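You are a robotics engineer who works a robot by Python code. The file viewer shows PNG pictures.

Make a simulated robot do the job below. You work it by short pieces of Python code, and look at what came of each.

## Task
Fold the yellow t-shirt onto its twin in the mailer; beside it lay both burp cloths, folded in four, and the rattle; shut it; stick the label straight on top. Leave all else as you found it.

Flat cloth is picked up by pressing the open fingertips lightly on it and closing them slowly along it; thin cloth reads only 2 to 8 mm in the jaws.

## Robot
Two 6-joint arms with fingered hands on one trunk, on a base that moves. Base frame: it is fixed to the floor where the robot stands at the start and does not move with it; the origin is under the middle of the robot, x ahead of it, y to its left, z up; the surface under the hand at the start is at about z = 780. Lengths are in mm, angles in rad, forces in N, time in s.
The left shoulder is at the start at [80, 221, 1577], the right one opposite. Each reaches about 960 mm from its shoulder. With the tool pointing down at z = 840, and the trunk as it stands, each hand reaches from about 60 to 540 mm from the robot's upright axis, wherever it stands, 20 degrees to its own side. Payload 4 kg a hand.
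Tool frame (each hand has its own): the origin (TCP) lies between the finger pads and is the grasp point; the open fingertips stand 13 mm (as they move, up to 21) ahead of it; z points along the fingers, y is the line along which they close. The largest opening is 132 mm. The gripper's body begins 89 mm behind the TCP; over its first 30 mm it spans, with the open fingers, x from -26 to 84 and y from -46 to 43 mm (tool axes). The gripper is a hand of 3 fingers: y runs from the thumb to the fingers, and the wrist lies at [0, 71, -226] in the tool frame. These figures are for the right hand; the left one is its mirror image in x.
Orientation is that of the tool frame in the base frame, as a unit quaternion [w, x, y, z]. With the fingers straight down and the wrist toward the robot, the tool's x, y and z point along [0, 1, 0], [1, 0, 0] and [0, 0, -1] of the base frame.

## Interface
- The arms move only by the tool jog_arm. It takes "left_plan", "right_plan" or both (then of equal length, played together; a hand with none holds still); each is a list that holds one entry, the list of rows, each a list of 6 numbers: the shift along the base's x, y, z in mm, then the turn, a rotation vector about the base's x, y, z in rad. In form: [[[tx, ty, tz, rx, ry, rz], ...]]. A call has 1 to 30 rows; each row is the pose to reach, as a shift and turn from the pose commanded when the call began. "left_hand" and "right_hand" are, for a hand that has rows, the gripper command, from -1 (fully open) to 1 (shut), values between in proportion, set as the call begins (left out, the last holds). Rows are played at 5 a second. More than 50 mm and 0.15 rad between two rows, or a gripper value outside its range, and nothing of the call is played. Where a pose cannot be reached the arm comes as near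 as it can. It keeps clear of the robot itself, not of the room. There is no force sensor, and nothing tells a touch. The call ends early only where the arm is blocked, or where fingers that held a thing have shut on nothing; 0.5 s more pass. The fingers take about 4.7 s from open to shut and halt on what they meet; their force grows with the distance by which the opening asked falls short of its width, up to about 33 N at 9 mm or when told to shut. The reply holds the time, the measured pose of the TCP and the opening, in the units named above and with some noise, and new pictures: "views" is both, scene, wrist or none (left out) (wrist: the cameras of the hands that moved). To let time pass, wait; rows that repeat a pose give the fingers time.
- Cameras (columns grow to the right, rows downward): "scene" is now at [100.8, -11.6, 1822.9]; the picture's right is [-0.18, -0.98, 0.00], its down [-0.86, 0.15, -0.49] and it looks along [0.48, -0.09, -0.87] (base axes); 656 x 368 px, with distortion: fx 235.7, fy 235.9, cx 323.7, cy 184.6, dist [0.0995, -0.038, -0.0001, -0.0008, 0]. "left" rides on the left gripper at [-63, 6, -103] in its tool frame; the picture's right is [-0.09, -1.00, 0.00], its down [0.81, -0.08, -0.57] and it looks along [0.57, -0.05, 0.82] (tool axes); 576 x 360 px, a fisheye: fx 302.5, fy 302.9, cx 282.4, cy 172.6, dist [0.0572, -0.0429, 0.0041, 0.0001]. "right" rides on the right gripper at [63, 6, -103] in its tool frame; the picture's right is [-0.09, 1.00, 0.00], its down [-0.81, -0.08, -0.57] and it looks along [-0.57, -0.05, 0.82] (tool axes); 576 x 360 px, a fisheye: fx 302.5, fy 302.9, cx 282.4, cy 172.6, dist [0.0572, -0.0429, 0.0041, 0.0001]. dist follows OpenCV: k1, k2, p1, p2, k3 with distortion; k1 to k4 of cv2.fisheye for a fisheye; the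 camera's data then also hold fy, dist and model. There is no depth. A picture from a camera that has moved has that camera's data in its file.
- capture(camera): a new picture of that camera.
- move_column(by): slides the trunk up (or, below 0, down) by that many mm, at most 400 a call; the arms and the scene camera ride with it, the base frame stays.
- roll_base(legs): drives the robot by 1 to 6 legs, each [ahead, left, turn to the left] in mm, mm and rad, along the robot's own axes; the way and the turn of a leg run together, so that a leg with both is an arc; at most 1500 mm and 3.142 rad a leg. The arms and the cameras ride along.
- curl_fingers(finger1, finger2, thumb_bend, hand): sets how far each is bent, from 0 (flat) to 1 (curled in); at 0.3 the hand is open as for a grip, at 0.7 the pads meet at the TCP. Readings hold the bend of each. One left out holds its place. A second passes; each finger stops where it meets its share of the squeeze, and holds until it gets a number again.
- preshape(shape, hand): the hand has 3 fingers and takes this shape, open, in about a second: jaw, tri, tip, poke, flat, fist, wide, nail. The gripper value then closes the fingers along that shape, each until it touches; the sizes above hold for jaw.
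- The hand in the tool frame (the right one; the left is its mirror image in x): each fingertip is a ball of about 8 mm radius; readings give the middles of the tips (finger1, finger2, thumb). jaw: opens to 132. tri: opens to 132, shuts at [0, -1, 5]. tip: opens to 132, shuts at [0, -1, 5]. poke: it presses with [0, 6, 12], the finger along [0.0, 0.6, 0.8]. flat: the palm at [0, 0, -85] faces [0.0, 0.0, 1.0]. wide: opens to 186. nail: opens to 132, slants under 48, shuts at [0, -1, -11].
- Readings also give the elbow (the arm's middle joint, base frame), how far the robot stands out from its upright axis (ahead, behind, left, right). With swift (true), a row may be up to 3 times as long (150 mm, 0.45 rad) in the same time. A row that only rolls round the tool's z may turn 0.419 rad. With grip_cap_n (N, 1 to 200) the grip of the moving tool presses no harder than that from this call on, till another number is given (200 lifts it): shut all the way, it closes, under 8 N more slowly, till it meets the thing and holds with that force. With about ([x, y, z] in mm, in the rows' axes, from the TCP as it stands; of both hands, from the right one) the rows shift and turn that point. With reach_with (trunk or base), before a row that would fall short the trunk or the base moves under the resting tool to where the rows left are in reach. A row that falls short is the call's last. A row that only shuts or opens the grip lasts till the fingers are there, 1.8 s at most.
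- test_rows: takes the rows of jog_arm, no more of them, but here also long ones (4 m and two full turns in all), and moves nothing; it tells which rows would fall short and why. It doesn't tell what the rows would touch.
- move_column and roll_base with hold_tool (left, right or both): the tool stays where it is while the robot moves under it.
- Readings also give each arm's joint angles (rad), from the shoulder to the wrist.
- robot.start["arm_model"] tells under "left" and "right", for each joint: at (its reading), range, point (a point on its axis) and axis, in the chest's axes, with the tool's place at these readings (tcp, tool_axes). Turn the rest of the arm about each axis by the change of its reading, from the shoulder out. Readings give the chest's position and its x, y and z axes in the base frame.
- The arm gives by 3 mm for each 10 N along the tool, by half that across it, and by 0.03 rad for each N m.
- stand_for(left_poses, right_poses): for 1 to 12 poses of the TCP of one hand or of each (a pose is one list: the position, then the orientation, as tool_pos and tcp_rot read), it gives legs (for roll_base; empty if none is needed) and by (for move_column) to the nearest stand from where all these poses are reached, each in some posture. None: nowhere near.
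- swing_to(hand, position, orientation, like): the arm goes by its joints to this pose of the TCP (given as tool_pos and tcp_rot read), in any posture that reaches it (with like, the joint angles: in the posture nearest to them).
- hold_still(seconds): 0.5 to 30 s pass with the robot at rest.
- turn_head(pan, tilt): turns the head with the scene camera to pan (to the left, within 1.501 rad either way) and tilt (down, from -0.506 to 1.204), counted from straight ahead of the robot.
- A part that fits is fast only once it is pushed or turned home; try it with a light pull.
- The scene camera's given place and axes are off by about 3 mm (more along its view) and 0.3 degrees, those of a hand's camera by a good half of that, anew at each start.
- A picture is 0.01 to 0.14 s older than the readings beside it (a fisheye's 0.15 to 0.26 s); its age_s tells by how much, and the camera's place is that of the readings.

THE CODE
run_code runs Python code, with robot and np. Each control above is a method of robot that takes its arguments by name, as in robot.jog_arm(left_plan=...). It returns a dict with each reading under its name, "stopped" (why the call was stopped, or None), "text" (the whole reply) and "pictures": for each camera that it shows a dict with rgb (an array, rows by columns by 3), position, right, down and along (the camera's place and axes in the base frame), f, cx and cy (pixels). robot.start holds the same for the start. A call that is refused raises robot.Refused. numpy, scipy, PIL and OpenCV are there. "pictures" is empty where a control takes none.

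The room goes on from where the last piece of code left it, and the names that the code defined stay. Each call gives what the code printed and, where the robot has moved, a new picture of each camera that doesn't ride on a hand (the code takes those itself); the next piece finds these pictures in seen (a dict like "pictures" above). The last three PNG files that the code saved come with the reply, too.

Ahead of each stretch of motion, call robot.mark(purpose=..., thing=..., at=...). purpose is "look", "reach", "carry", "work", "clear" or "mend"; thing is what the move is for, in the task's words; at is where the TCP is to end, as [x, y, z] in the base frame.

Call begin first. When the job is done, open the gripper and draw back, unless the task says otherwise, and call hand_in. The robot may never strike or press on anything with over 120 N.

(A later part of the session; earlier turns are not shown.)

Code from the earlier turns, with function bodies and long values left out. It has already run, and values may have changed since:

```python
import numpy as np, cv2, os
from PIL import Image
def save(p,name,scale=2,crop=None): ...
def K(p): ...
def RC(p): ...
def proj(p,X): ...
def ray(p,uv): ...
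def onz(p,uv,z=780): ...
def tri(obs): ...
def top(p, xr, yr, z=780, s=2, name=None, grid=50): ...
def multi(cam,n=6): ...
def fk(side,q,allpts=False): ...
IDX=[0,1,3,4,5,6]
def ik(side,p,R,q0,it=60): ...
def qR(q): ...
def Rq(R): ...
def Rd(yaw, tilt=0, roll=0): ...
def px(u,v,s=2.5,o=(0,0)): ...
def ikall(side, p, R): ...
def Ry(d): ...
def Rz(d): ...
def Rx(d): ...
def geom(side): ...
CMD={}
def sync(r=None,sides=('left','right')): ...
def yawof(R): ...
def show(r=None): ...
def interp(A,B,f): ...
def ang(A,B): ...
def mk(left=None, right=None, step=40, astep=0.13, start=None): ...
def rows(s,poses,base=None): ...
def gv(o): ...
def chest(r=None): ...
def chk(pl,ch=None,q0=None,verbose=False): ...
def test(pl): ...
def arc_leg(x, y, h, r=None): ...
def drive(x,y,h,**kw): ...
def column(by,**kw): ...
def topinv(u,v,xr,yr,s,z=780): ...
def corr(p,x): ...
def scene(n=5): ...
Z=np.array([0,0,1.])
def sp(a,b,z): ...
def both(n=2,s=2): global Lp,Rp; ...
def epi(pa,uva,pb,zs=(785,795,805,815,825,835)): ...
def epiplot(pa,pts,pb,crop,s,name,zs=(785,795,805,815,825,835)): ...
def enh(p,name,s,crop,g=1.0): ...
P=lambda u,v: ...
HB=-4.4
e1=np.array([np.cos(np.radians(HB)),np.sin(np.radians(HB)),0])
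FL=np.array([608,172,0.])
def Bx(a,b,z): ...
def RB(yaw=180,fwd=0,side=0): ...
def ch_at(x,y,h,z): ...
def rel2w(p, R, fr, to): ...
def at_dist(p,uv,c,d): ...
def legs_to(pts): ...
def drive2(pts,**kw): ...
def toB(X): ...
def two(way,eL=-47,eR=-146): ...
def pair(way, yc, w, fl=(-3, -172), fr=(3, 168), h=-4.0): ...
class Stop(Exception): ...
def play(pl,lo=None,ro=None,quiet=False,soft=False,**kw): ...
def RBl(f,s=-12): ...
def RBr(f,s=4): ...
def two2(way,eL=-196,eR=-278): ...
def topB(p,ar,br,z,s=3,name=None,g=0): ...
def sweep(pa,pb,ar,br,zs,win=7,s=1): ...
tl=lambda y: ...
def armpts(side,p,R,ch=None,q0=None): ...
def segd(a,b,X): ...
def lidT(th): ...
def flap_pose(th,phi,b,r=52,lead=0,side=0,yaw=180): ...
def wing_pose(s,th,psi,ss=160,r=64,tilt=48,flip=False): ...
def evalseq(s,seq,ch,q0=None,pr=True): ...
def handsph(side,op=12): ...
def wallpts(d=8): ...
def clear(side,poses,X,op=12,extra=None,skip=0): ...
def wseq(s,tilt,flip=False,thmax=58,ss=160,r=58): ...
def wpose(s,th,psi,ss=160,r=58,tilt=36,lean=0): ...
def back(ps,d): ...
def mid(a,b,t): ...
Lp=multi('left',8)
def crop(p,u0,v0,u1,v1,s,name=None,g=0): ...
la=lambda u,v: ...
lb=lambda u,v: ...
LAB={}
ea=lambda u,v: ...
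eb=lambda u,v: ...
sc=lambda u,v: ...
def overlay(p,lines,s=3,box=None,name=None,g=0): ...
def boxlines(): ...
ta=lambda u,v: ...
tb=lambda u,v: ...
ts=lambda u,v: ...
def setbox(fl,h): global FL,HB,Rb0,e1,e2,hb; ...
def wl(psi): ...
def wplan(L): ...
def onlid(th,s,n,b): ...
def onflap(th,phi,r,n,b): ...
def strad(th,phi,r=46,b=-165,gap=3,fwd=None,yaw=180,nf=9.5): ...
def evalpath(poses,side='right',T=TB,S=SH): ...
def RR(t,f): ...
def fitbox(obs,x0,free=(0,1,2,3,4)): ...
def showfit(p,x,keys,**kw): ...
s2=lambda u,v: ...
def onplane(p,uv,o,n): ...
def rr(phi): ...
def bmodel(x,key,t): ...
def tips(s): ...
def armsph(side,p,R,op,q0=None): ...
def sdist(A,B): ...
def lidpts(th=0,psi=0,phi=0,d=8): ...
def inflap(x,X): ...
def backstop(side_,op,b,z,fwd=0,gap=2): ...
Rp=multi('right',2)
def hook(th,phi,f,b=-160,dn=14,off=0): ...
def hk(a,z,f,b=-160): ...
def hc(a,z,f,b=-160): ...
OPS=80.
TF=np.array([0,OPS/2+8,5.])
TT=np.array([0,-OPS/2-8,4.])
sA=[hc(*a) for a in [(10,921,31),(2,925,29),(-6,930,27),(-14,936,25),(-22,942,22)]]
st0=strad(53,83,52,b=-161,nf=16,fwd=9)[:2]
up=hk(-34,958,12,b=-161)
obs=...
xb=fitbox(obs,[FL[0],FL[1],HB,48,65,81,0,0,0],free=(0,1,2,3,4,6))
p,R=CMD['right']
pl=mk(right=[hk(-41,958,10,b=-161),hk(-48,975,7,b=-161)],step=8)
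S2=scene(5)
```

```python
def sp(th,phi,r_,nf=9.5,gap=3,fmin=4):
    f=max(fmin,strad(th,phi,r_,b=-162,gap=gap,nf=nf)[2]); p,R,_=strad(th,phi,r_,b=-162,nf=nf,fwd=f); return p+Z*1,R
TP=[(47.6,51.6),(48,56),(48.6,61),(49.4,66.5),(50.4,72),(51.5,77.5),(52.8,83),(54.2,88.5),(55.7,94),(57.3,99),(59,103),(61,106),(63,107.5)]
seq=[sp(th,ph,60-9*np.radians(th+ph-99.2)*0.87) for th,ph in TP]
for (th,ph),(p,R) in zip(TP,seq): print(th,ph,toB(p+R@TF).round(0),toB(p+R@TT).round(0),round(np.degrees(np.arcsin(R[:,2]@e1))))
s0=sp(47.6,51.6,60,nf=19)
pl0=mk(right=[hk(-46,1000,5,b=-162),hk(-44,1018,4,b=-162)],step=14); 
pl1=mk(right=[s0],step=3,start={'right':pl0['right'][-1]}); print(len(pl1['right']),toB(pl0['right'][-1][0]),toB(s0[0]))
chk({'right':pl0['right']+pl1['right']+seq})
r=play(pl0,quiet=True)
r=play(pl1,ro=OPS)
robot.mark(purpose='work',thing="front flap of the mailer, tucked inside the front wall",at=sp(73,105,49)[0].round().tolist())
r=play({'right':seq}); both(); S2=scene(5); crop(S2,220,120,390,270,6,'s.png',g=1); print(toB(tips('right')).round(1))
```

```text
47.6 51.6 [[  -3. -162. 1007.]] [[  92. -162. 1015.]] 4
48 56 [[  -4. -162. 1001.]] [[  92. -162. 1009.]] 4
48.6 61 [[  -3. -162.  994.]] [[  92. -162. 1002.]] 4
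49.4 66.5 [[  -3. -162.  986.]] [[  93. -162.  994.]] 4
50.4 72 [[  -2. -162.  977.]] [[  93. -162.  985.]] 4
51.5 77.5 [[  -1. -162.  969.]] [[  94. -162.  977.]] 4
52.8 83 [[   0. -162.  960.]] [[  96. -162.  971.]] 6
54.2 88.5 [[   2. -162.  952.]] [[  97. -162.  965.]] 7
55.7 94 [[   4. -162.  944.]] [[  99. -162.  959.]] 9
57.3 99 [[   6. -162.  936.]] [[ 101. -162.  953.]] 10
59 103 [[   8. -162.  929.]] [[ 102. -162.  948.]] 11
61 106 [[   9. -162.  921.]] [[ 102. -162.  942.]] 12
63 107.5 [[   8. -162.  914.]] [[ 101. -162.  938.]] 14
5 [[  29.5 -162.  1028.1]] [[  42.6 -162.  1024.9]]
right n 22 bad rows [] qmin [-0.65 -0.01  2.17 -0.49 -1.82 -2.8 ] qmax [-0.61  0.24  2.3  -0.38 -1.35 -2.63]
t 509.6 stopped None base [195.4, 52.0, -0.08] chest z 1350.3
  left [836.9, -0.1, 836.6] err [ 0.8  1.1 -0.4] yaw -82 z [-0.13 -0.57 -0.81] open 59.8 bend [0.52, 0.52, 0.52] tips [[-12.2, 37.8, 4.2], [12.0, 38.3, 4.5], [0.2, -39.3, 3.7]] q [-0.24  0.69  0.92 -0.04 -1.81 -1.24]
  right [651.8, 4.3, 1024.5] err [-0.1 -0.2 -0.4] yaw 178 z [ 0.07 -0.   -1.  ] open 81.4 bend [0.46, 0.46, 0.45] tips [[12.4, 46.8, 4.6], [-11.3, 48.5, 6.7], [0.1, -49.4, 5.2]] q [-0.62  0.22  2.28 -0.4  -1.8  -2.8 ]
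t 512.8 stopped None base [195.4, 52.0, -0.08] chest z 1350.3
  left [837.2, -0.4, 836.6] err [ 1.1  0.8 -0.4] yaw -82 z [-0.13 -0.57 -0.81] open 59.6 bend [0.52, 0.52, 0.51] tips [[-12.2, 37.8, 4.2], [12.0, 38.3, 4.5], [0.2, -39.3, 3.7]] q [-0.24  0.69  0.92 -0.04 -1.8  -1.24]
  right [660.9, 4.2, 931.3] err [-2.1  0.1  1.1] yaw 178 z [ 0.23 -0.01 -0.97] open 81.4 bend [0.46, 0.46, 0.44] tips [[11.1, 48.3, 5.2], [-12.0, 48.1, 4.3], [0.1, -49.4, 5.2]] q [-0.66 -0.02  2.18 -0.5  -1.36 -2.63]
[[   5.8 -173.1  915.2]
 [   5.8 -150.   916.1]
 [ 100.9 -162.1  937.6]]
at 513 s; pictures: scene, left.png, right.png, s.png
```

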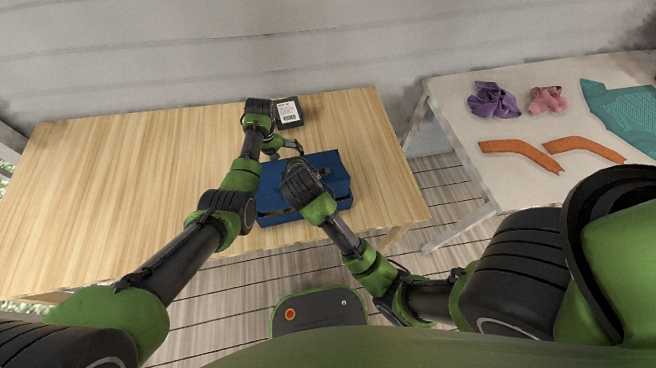

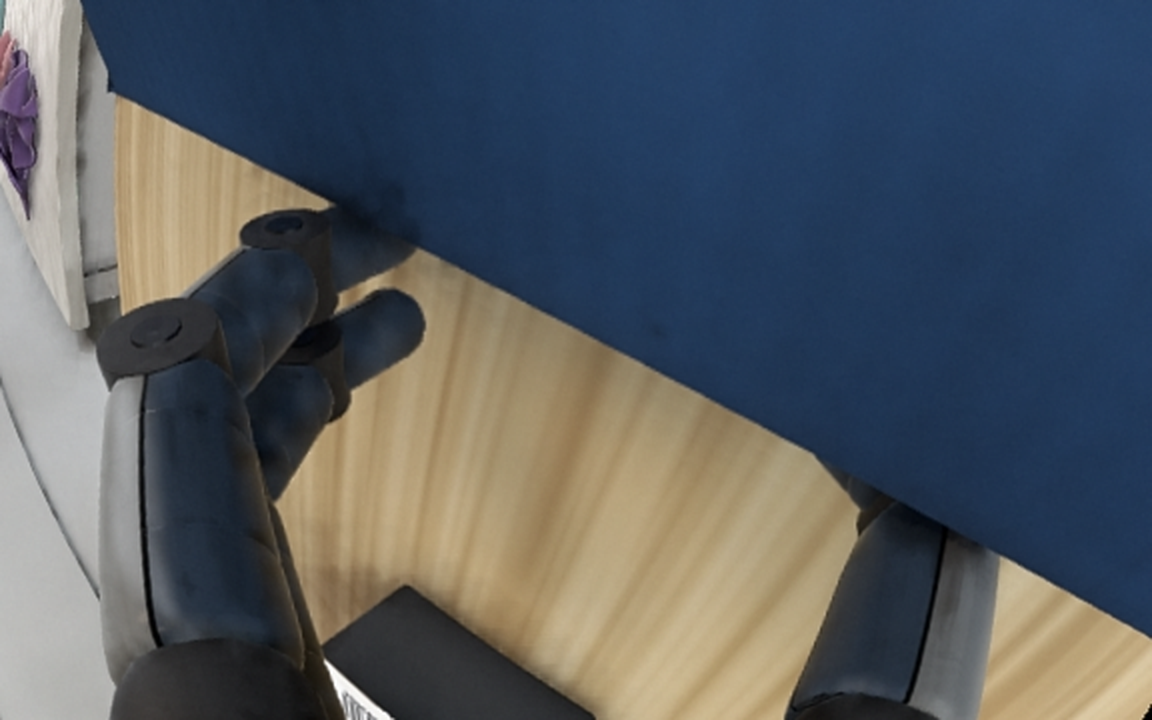

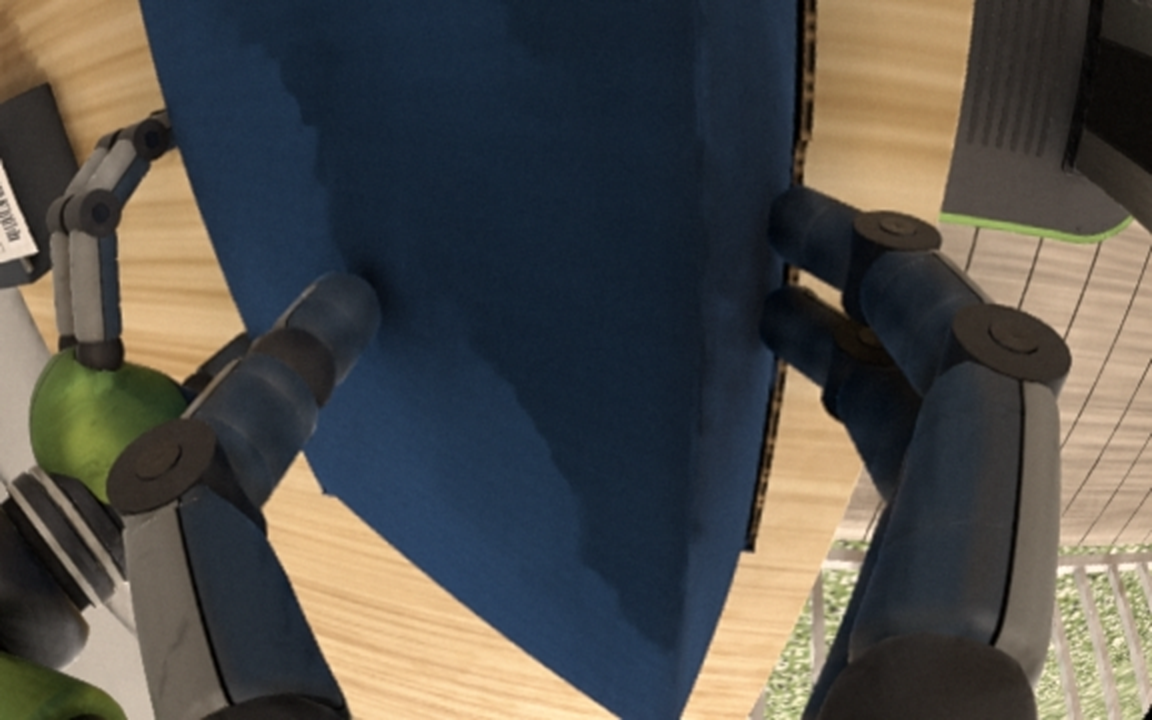

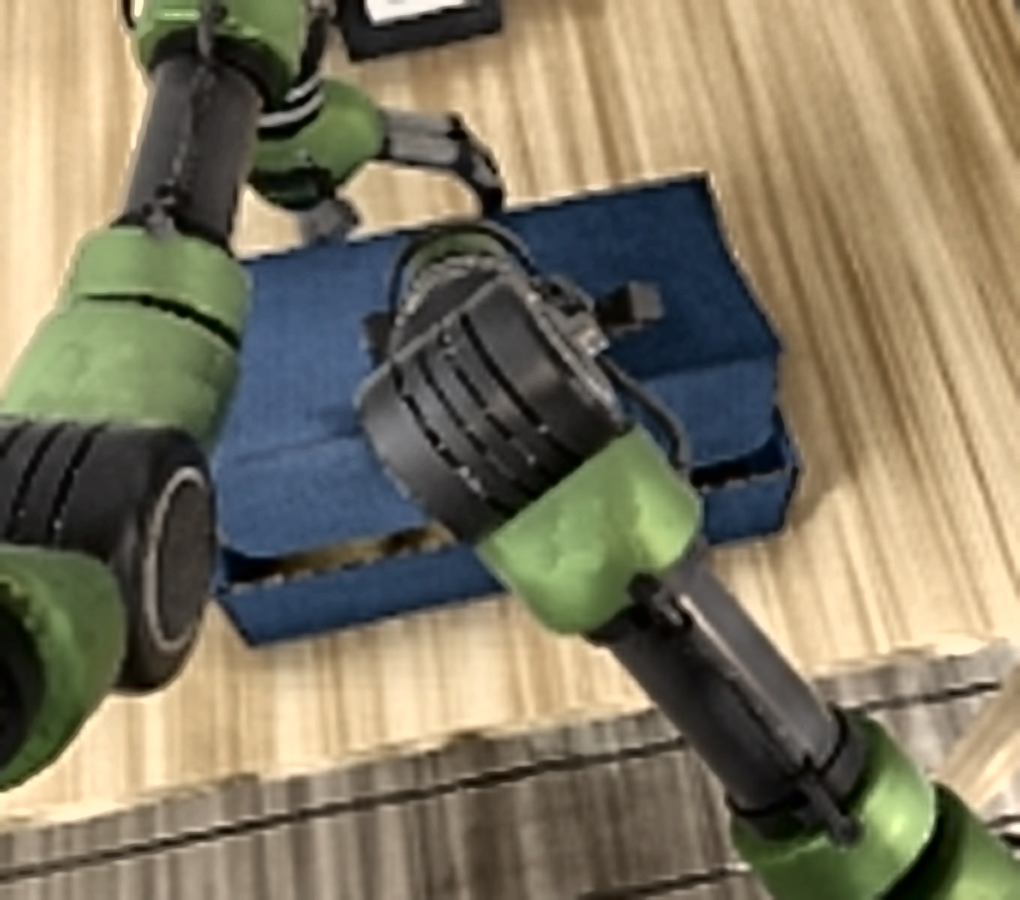

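```python
obs=[(Rp,'hinge',P(141,5)),(Rp,'hinge',P(240,315)),(Rp,'lidL',P(350,508)),(Rp,'lidL',P(610,712)),(Rp,'crease',P(694,20)),(Rp,'crease',P(701,300)),(Rp,'crease',P(682,650)),(Rp,'tip',P(798,20)),(Rp,'tip',P(794,150)),(Rp,'tip',P(765,420)),
 (Rp,'ftop',P(811,20)),(Rp,'ftop',P(806,120)),(Rp,'ftop',P(772,420)),(Rp,'ftop',P(752,540)),
 (S2,'hinge',s2(270,255)),(S2,'hinge',s2(690,175)),(S2,'crease',s2(240,456)),(S2,'crease',s2(760,357)),(S2,'lidR',s2(772,335)),(S2,'wR',s2(794,455)),(S2,'fbot',s2(330,632)),(S2,'fbot',s2(760,539)),(S2,'tip',s2(300,553)),(S2,'tip',s2(730,460)),(S2,'ftop',s2(300,575)),(S2,'ftop',s2(740,480)),
 (Lp,'hinge',P(135,102)),(Lp,'hinge',P(500,290)),(Lp,'hinge',P(720,403)),(Lp,'hinge',P(1140,634))]
xb=fitbox(obs,[FL[0],FL[1],HB,63,105,81,0,0,0],free=(0,1,2,3,4,6))
for k in ('bbot','ftop','crease','tip'): print(k,toB(bmodel(xb,k,0)).round(1),toB(bmodel(xb,k,1)).round(1))
print(inflap(xb,tips('right')))
crop(Rp,370,0,440,290,4,'right.png',g=1);
```

```text
fit [614.88 168.29  -1.86  63.69 103.66  81.     2.46   0.     0.  ] res [ 0.2  0.4  1.1  0.1  0.1 -0.6 -1.5 -0.5 -0.7 -0.5  0.3  0.7  1.2  0.6
 -1.1  1.2  1.2 -1.2  0.4  0.7 -1.  -1.4  0.3  1.8 -0.9  0.1 -0.   0.7
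  0.5  1. ]
bbot [[210.7   1.2 783.5]] [[ 212.1 -329.3  783.5]]
ftop [[ -0.3   0.3 870. ]] [[   1.1 -330.2  870. ]]
crease [[ 25.2 -14.6 962.6]] [[  26.5 -314.6  962.6]]
tip [[  5.5 -39.7 882.6]] [[   6.5 -289.7  882.6]]
(array([[ -49.9, -173.4,  203. ],
       [ -49. , -150.3,  203.3],
       [  12.3, -162.8,  127.6]]), array([[   8.8, -173.4,   49.2],
       [   8.9, -150.3,   48.3],
       [ -79.1, -162.8,    6.5]]))
at 513 s; pictures: right.png
```

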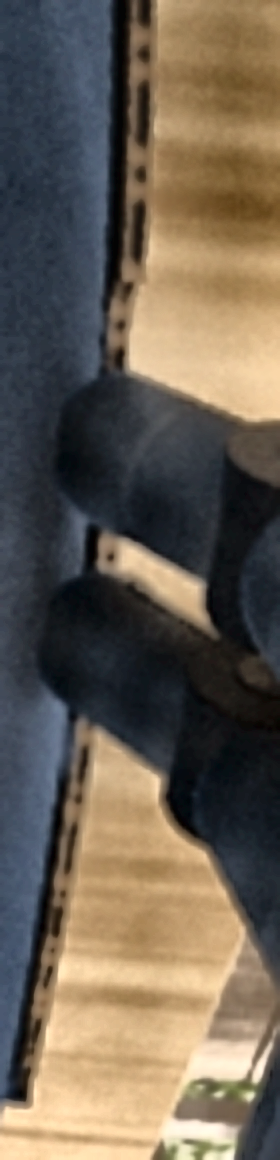

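```python
TP=[(64,109),(65.5,109.3),(67,109.3),(68.5,109),(70,108),(71.2,107),(72,106)]
seq=[sp(th,ph,50,gap=1) for th,ph in TP]
for (th,ph),(p,R) in zip(TP,seq): print(th,ph,toB(p+R@TF).round(1),toB(p+R@TT).round(0),round(np.degrees(np.arcsin(R[:,2]@e1))))
r=play({'right':seq}); both(); S2=scene(5); crop(S2,220,120,390,270,6,'s.png',g=1); print(toB(tips('right')).round(1))
```

```text
64 109 [[   8.8 -162.   910.3]] [[ 102. -162.  933.]] 13
65.5 109.3 [[   8.1 -162.   905. ]] [[ 101. -162.  930.]] 14
67 109.3 [[   7.2 -162.   899.7]] [[  99. -162.  927.]] 16
68.5 109 [[   6.2 -162.   894.5]] [[  98. -162.  924.]] 17
70 108 [[   4.7 -162.   889.3]] [[  95. -162.  921.]] 19
71.2 107 [[   3.4 -162.   885.2]] [[  93. -162.  919.]] 20
72 106 [[   2.3 -162.   882.5]] [[  92. -162.  918.]] 21
t 514.9 stopped None base [195.4, 52.0, -0.08] chest z 1350.3
  left [837.2, -0.2, 836.9] err [ 1.1  1.  -0.1] yaw -82 z [-0.13 -0.57 -0.81] open 60.1 bend [0.52, 0.52, 0.52] tips [[-12.2, 37.8, 4.2], [12.0, 38.3, 4.5], [0.2, -39.3, 3.7]] q [-0.24  0.69  0.92 -0.04 -1.8  -1.24]
  right [653.5, 4.3, 905.1] err [-1.1 -0.1  0.7] yaw 178 z [ 0.35 -0.01 -0.93] open 81.2 bend [0.46, 0.46, 0.44] tips [[12.4, 46.8, 5.5], [-12.3, 46.8, 4.9], [0.1, -50.0, 4.6]] q [-0.72 -0.14  2.17 -0.64 -1.16 -2.48]
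[[   2.5 -174.6  883.3]
 [   2.2 -149.9  883.9]
 [  92.7 -162.2  918.5]]
at 515 s; pictures: scene, left.png, right.png, s.png
```

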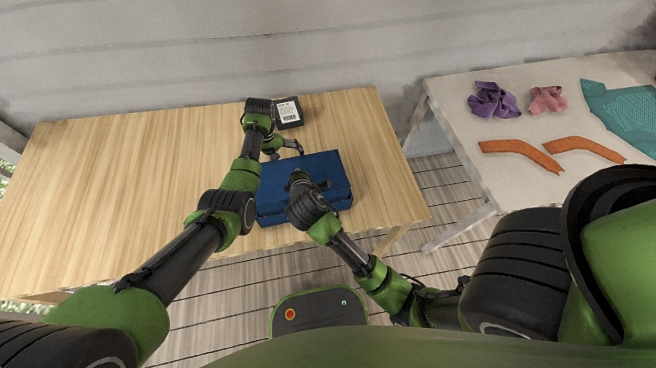

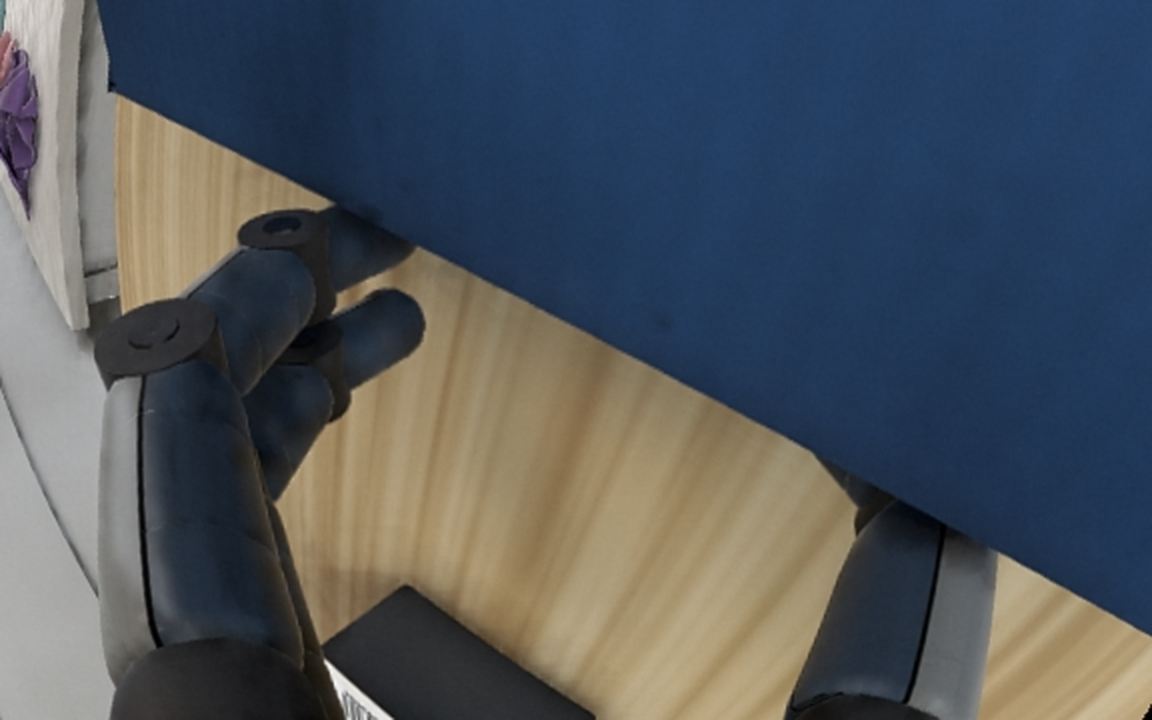

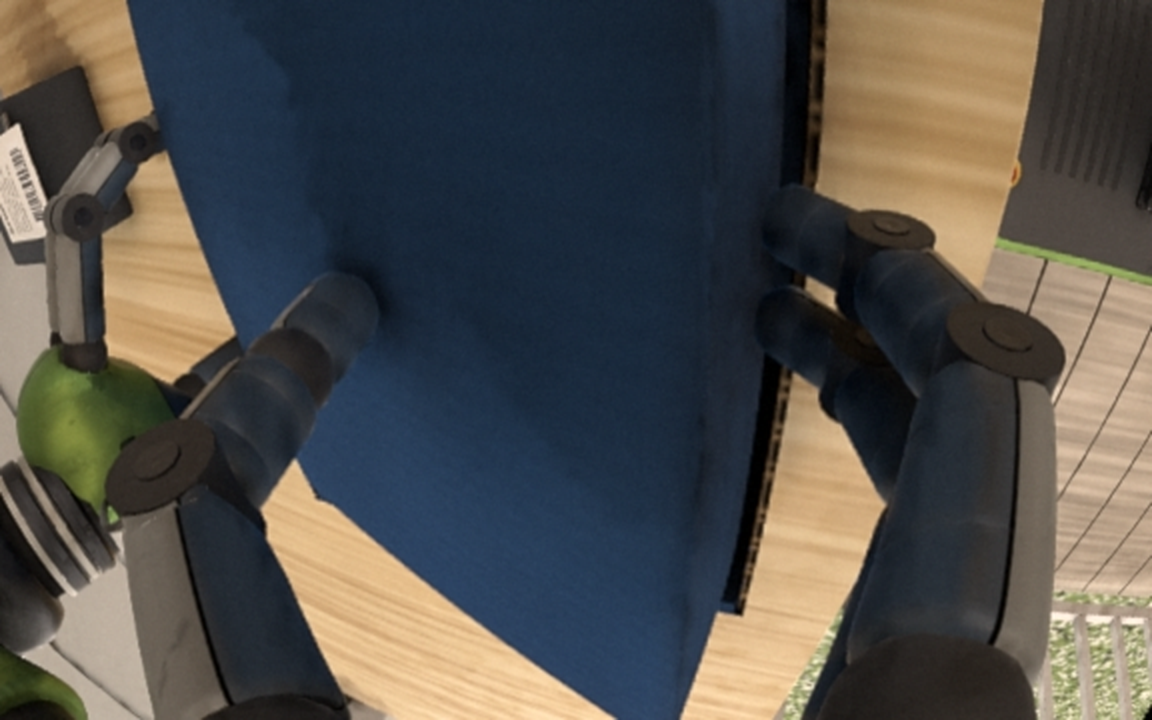

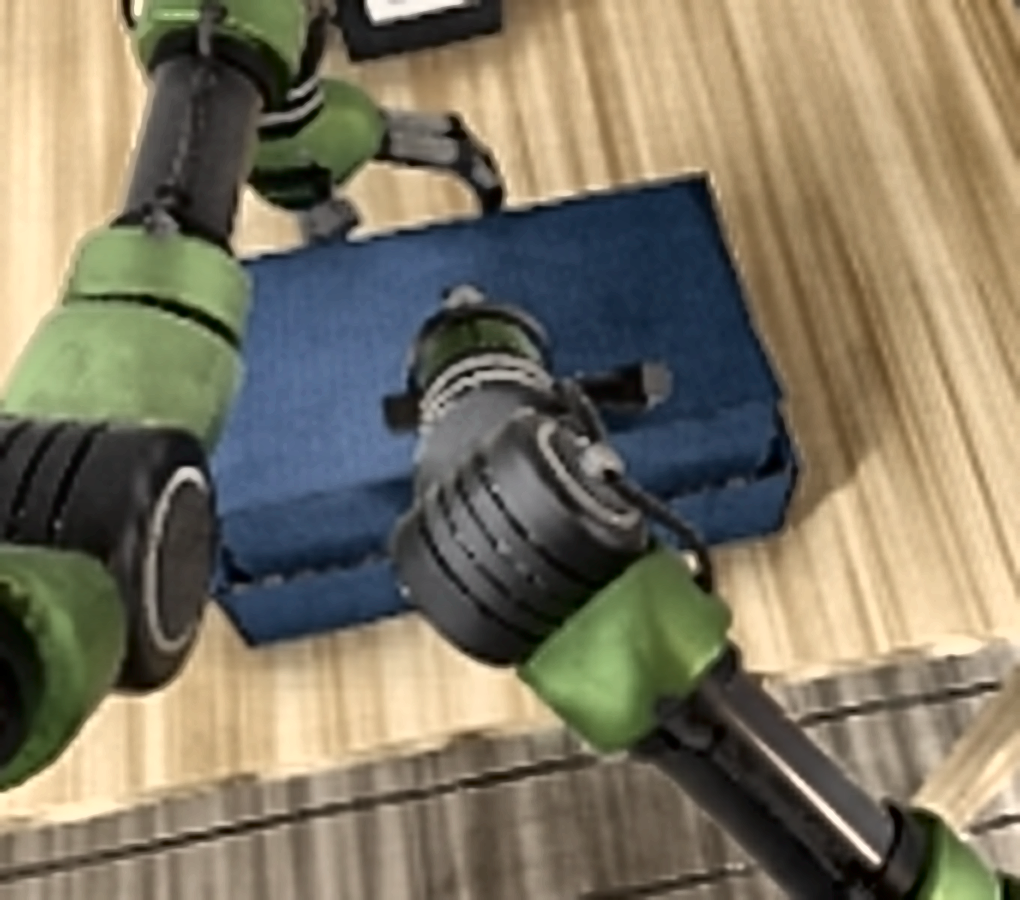

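```python
def tp(th,f,s=128,n=9.0,b=-162):
    R=RB(180,f); return onlid(th,s,n,b)+Z*1-R@TT,R
seq=[tp(*a) for a in [(72.3,20),(73.5,18.3),(75.5,15.7),(78,12.5),(80.5,9.5),(83,6.5),(85.5,4),(87.5,2.3),(89,1),(90,0.5)]]
for p,R in seq: print(toB(p+R@TF).round(1),toB(p+R@TT).round(1))
chk({'right':seq})
robot.mark(purpose='work',thing="lid of the mailer, pressed shut",at=seq[-1][0].round().tolist())
r=play({'right':seq}); both(); S2=scene(5); crop(S2,220,120,390,270,6,'s.png',g=1); print(toB(tips('right')).round(1))
```

```text
[[   0.4 -162.   882.2]] [[  90.3 -162.   916. ]]
[[  -1.5 -162.   882.4]] [[  89.3 -162.   913.5]]
[[  -4.3 -162.   882.3]] [[  87.8 -162.   909.3]]
[[  -7.3 -162.   882.2]] [[  86.2 -162.   903.9]]
[[  -9.8 -162.   881.7]] [[  84.7 -162.   898.5]]
[[ -11.7 -162.   881.2]] [[  83.6 -162.   893. ]]
[[ -13.1 -162.   879.8]] [[  82.6 -162.   887.5]]
[[ -13.9 -162.   878.2]] [[  82.  -162.   883.1]]
[[ -14.3 -162.   877.1]] [[  81.7 -162.   879.7]]
[[ -14.5 -162.   875.7]] [[  81.5 -162.   877.5]]
right n 10 bad rows [] qmin [-0.71 -0.12  2.04 -0.62 -1.45 -2.65] qmax [-0.61  0.02  2.15 -0.36 -1.17 -2.5 ]
t 517.4 stopped None base [195.4, 52.0, -0.08] chest z 1350.3
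  left [836.8, -0.1, 836.6] err [ 0.7  1.1 -0.4] yaw -82 z [-0.13 -0.57 -0.81] open 59.6 bend [0.52, 0.52, 0.52] tips [[-12.2, 37.8, 4.2], [12.0, 38.3, 4.5], [0.2, -39.3, 3.7]] q [-0.24  0.69  0.92 -0.04 -1.8  -1.24]
  right [642.9, 5.0, 882.8] err [0.2 0.1 1.7] yaw 178 z [ 0.02  0.   -1.  ] open 79.6 bend [0.46, 0.46, 0.46] tips [[12.4, 47.2, 5.2], [-11.9, 47.3, 5.3], [-0.1, -48.4, 3.9]] q [-0.62  0.01  2.07 -0.36 -1.45 -2.65]
[[ -13.4 -174.4  876.7]
 [ -13.6 -150.1  876.7]
 [  82.1 -161.6  879.8]]
at 517 s; pictures: scene, left.png, right.png, s.png
```

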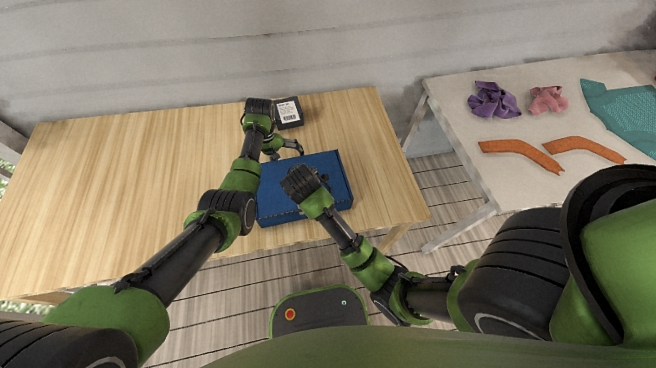

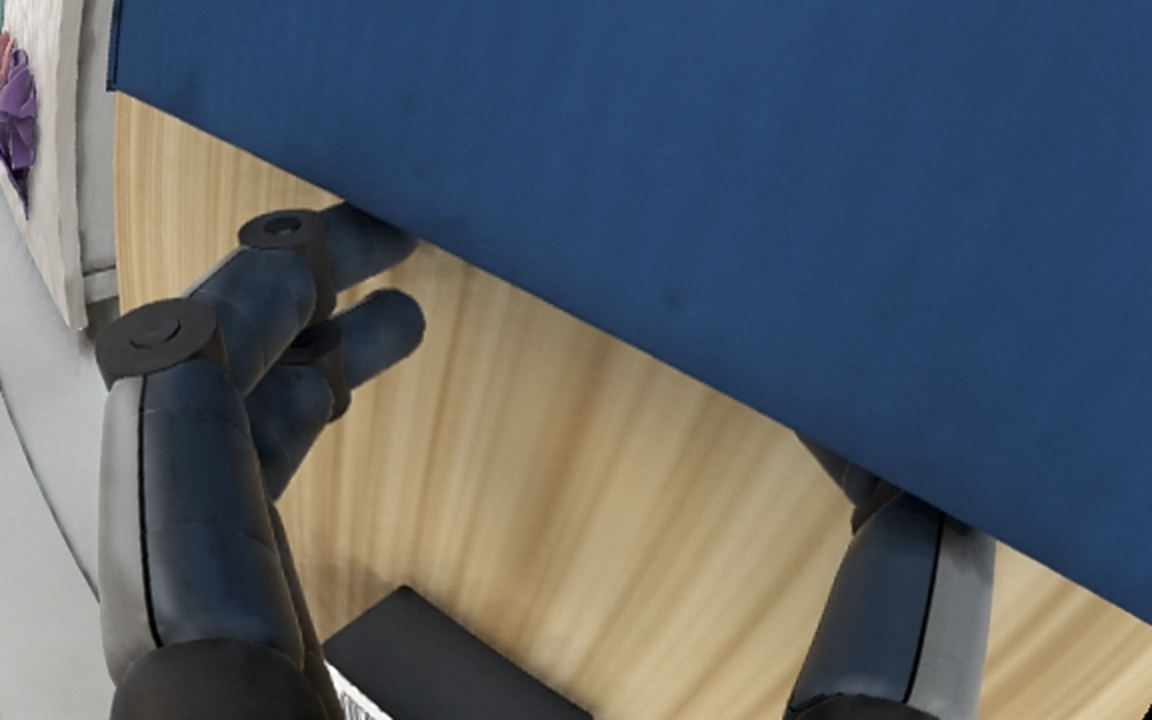

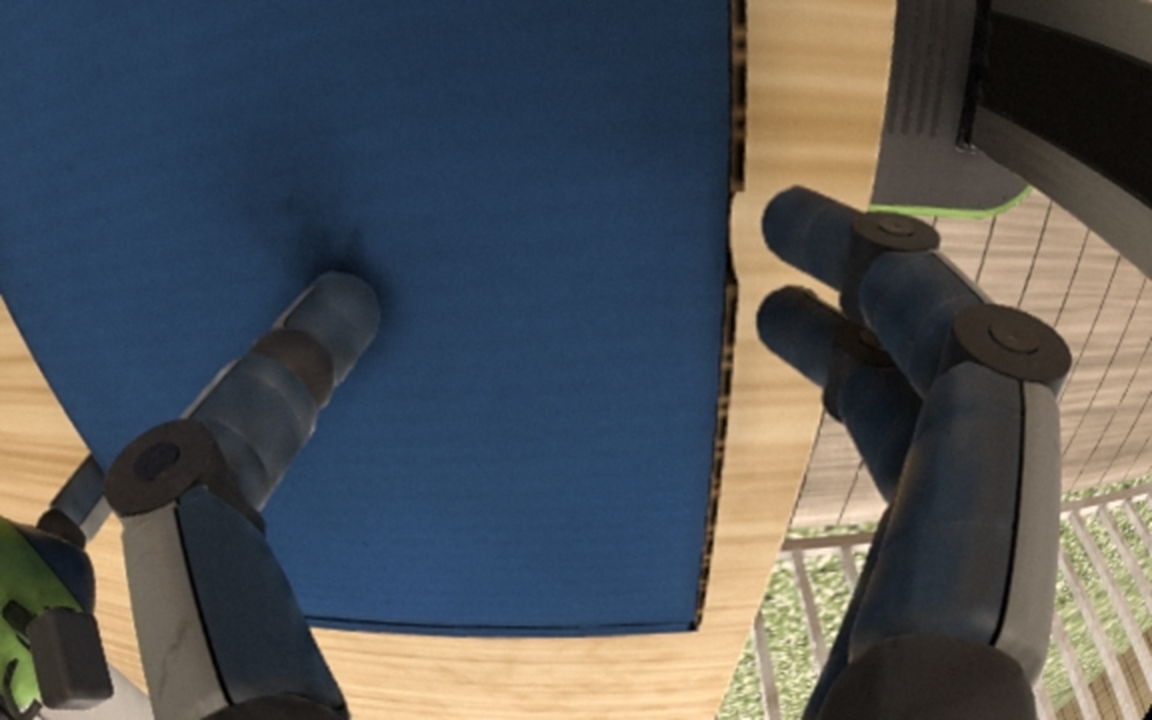

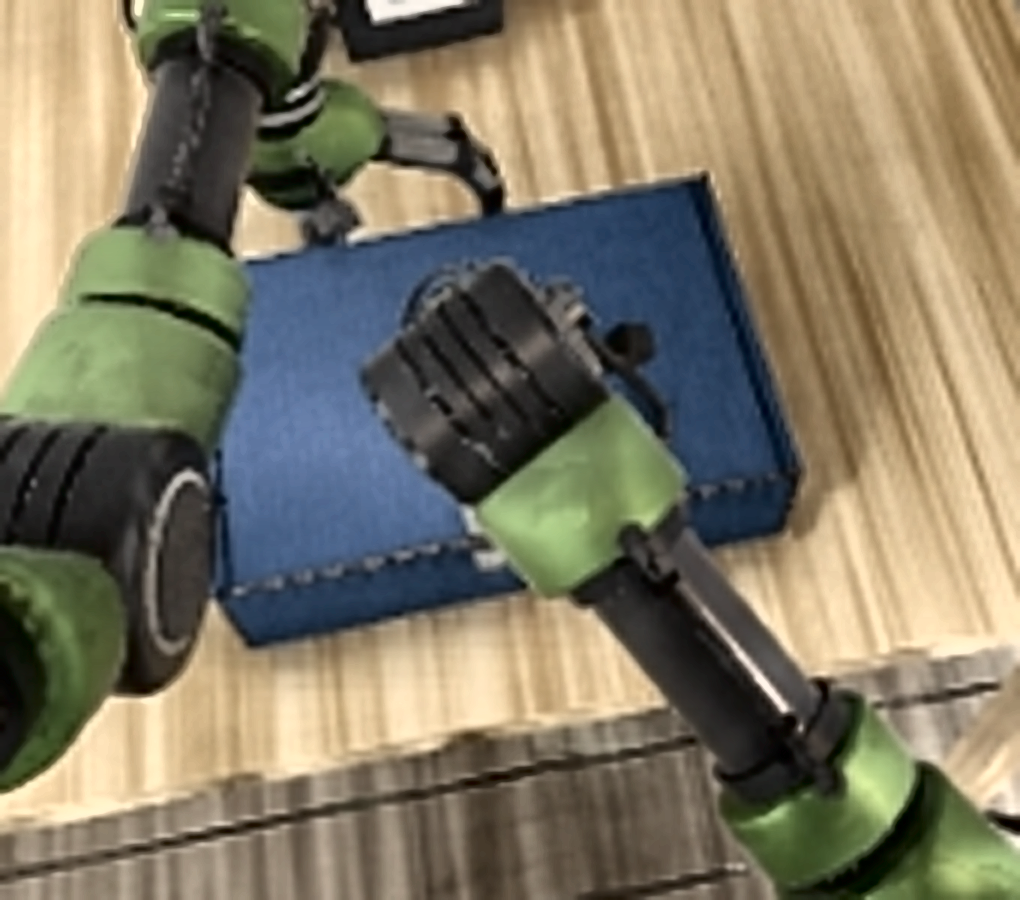

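```python
Rp0=multi('right',4); Lp0=multi('left',4)
p,R=CMD['right']
r=play({'right':[(p-Z*1.5,R),(p-Z*3,R),(p-Z*3,R)]}); both(4); print(toB(tips('right')).round(1))
a=crop(Rp0,140,285,370,330,5,g=1); b=crop(Rp,140,285,370,330,5,g=1); Image.fromarray(np.vstack([a,b])).save('t.png')
a=crop(Lp0,40,0,80,60,10,g=1); b=crop(Lp,40,0,80,60,10,g=1); Image.fromarray(np.hstack([a,b])).save('left.png')
```

```text
t 518.4 stopped None base [195.4, 52.0, -0.08] chest z 1350.3
  left [836.8, -0.4, 836.4] err [ 0.7  0.8 -0.6] yaw -82 z [-0.13 -0.57 -0.81] open 59.8 bend [0.52, 0.52, 0.51] tips [[-12.2, 37.8, 4.2], [12.0, 38.3, 4.5], [0.2, -39.3, 3.7]] q [-0.24  0.69  0.92 -0.04 -1.8  -1.24]
  right [643.2, 5.2, 880.2] err [0.5 0.3 2.1] yaw 178 z [ 0.02 -0.   -1.  ] open 79.0 bend [0.46, 0.46, 0.46] tips [[12.4, 47.2, 5.2], [-11.9, 47.3, 5.3], [-0.1, -48.4, 3.9]] q [-0.62  0.01  2.06 -0.37 -1.44 -2.64]
[[ -13.1 -174.2  874.2]
 [ -13.3 -149.9  874.1]
 [  82.4 -161.4  877.1]]
at 518 s; pictures: scene, right.png, t.png, left.png
```

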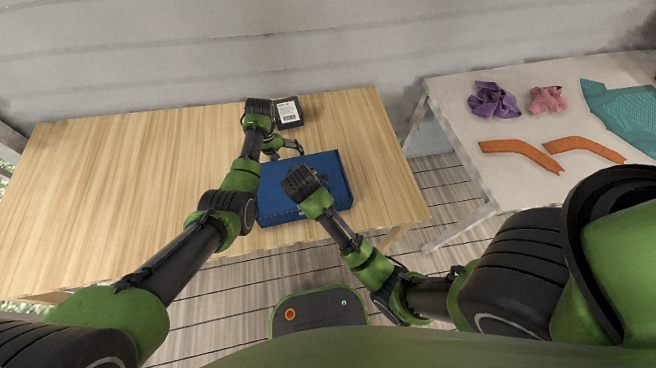

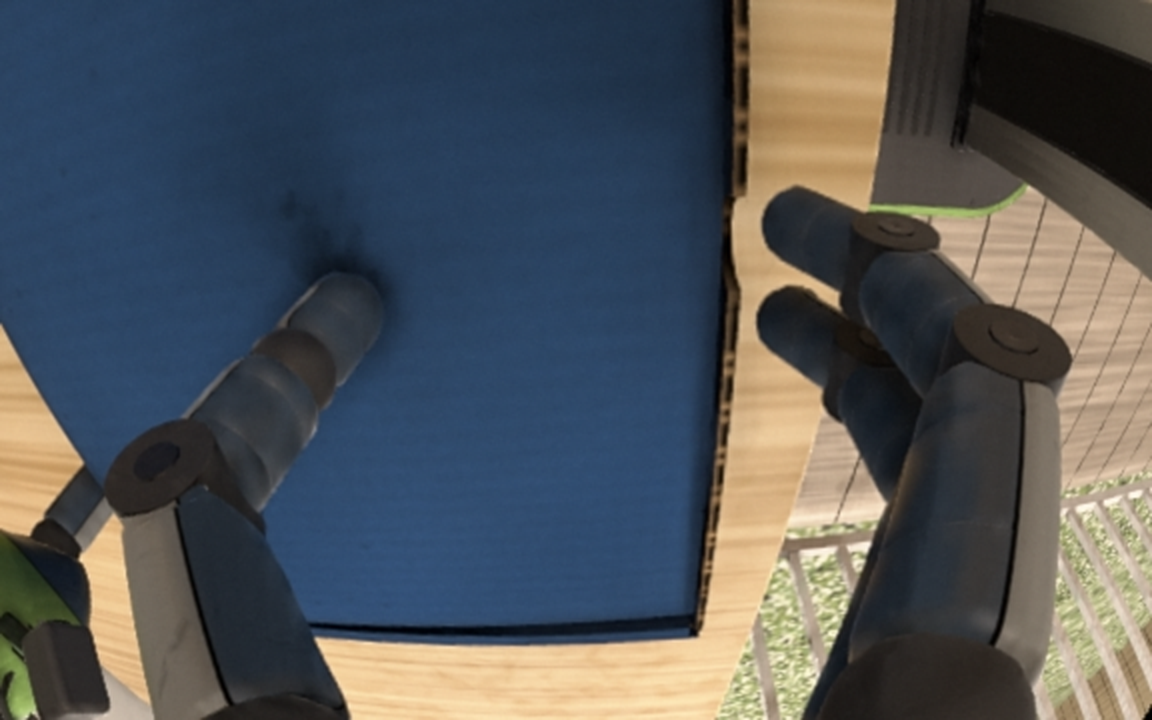

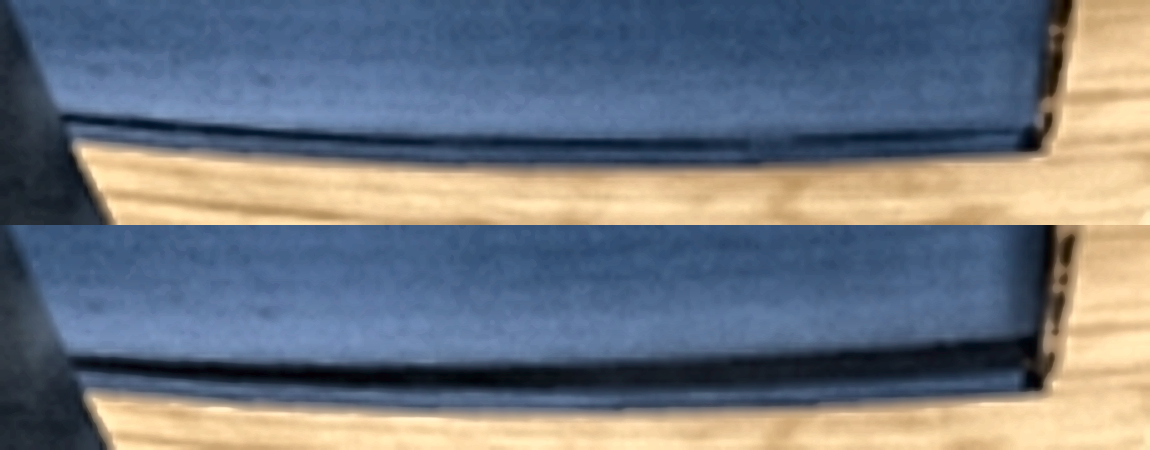

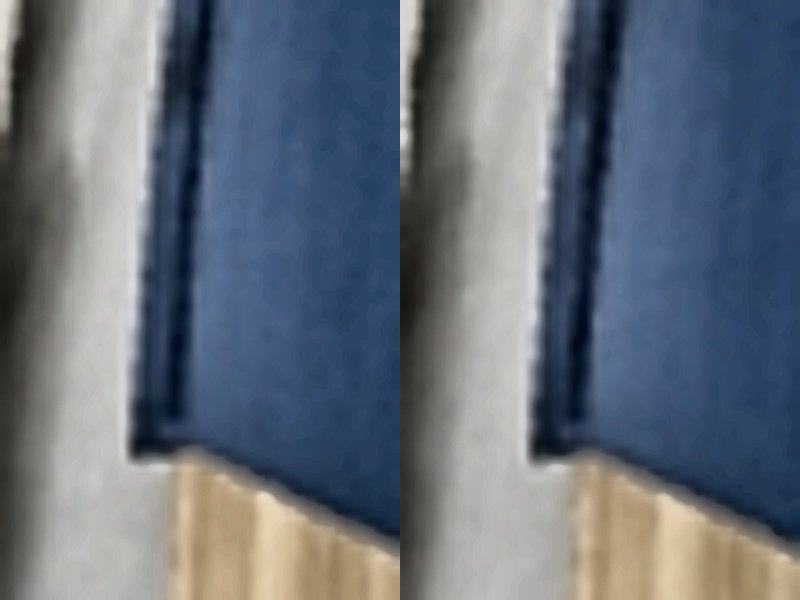

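```python
setbox((615,168.2),-1.9)
LH=1.7  # label heading
lx=Rz(LH)[:,0]; ly=Rz(LH)[:,1]
LF=(LAB['FL']+LAB['FR'])/2; print(LF)
def labpose(d,al=14,dz=0):
    R=Rz(LH)@Ry(-(90-al))@Rd(0); c=LF+lx*d+Z*dz
    return c-R[:,2]*4.5,R
GLb=labpose(14); preLb=back(GLb,42)
cL=CMD['left']; cR=CMD['right']
WL=[(cL[0]+e1*14+Z*6,None),(cL[0]+np.array([55,-3,35]),mid(cL,preLb,.3)),(preLb[0]+np.array([-35,5,18]),mid(cL,preLb,.8)),preLb]
wait=(Bx(130,-375,955),RB(176,6))
WR=[(cR[0]+Z*14,None),(Bx(55,-230,935),mid(cR,wait,.4)),(Bx(115,-350,953),mid(cR,wait,.9)),wait]
pl=mk(left=WL,right=WR,step=[7,30,35,20]); Q=chk(pl); print(np.round(Q['left'][[0,5,10,-1]][:,IDX],2))
XB=np.vstack([lidpts(90,90,90),wallpts()])
g=np.mgrid[1046:1160:8,-82:38:8,781:853:8].reshape(3,-1).T
XD=np.vstack([XB,g])
print([c[:3] for c in clear('left',pl['left']+[GLb],XD,60)])
print([round(sdist(armsph('left',*a,60,q0=qa)[2],armsph('right',*b,60,q0=qb)[2])) for a,b,qa,qb in zip(pl['left'],pl['right'],Q['left'],Q['right'])])
test(pl)
q,e,pts=armpts('left',*GLb,q0=Q['left'][-1]); print(q.round(2),e,pts)
```

```text
[1017.7  -26.2  852.1]
left n 18 bad rows [] qmin [-0.46  0.45  0.81 -0.4  -1.78 -1.24] qmax [-0.22  0.76  1.3   0.06 -0.96  0.72]
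right n 18 bad rows [13, 14, 15, 16, 17] qmin [-0.61  0.02  2.05 -0.36 -1.53 -3.  ] qmax [-0.01  0.16  2.19 -0.02 -1.45 -2.65]
[[-0.24  0.72  0.87 -0.03 -1.78 -1.23]
 [-0.22  0.63  1.07  0.03 -1.75 -0.97]
 [-0.27  0.48  1.29  0.03 -1.52 -0.4 ]
 [-0.46  0.59  0.87 -0.4  -0.96  0.72]]
[(7, 16, 199), (12, 7, 202), (16, 7, 205), (20, 18, 207), (22, 18, 208), (23, 18, 205), (26, 18, 199), (28, 18, 195), (29, 19, 189), (29, 19, 184), (30, 19, 179), (28, 21, 175), (24, 21, 171), (21, 21, 167), (19, 21, 164), (18, 21, 151), (13, 23, 135), (11, 23, 120), (15, 14, 110)]
[35, 35, 35, 55, 71, 87, 96, 100, 102, 104, 107, 111, 116, 120, 125, 120, 116, 111]
right hand would fall short: row 14, 15, 16, 17, 18 (row 14: joint 6 at its end (1 is at the shoulder); short by 10.0 mm and 0.0 rad; no clear posture reaches the last pose from here; it does with the base 71.0 mm ahead and 71.0 to the left; it does with the tool turned by [-0.209, -0.157, -0.017] rad about the base axes; with reach_with the robot looks for a place from which the rows are in reach)
left fingertips at the last pose, as now bent (base frame): [[1001.0, -38.0, 898.0], [1001.0, -14.0, 898.0], [981.0, -27.0, 824.0]]
right fingertips at the last pose, as now bent (base frame): [[685.0, -218.0, 945.0], [687.0, -194.0, 945.0], [781.0, -216.0, 957.0]]
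[-0.42  0.81  0.    0.43 -0.46 -0.74  0.79] 0.000654328064816152 [array([ 291.,  264., 1351.]), array([ 552.,  120., 1121.]), array([ 632.,   75., 1050.]), array([825., -32., 977.]), array([867., -31., 920.]), array([1027.,  -26.,  853.])]
at 518 s; pictures: scene
```

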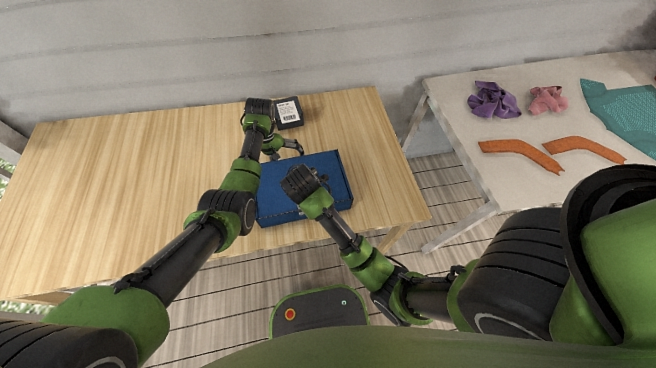

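```python
GLb=labpose(14,al=17); preLb=back(GLb,40)
WL=[(cL[0]+e1*14+Z*6,None),(cL[0]+np.array([55,-3,38]),mid(cL,preLb,.3)),(preLb[0]+np.array([-35,5,20]),mid(cL,preLb,.8)),preLb]
wait=(Bx(130,-370,955),RB(160,6))
WR=[(cR[0]+Z*14,None),(Bx(55,-230,935),mid(cR,wait,.4)),(Bx(115,-345,953),mid(cR,wait,.9)),wait]
pl=mk(left=WL,right=WR,step=[7,30,35,20]); Q=chk(pl)
print([c[0] for c in clear('left',pl['left']+[GLb],XD,36)]); S=handsph('left',60); print([round(((p+S[:,:3]@R.T)[:,2]-S[:,3]).min()) for p,R in pl['left']])
robot.mark(purpose='reach',thing="label",at=GLb[0].round().tolist())
r=play(pl,lo=34,ro=26); both(4); S2=scene(5); crop(S2,220,80,390,250,6,'s.png',g=1);
```

```text
left n 18 bad rows [] qmin [-0.45  0.47  0.81 -0.35 -1.78 -1.24] qmax [-0.22  0.76  1.29  0.05 -1.01  0.68]
right n 18 bad rows [] qmin [-0.61  0.02  2.05 -0.36 -1.56 -2.83] qmax [-0.07  0.16  2.18 -0.24 -1.46 -2.65]
[5, 10, 14, 21, 23, 25, 27, 31, 33, 34, 35, 35, 32, 29, 28, 25, 23, 20, 13]
[806, 808, 810, 815, 821, 826, 831, 837, 837, 837, 837, 837, 837, 837, 837, 829, 821, 813]
t 522.7 stopped None base [195.4, 52.0, -0.08] chest z 1350.3
  left [989.2, -26.7, 865.1] err [ 0.   0.3 -0. ] yaw 2 z [ 0.96  0.03 -0.29] open 33.4 bend [0.6, 0.6, 0.6] tips [[-11.9, 24.2, 5.0], [11.7, 23.3, 5.7], [-0.9, -25.4, 3.1]] q [-0.45  0.6   0.91 -0.35 -1.02  0.67]
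  right [732.3, -206.3, 955.2] err [-0.4 -0.4  0.2] yaw 158 z [ 0.11 -0.   -0.99] open 26.0 bend [0.62, 0.62, 0.62] tips [[11.5, 21.1, 4.8], [-12.6, 21.3, 5.5], [0.5, -22.1, 3.5]] q [-0.07  0.15  2.11 -0.24 -1.48 -2.83]
at 523 s; pictures: scene, left.png, right.png, s.png
```

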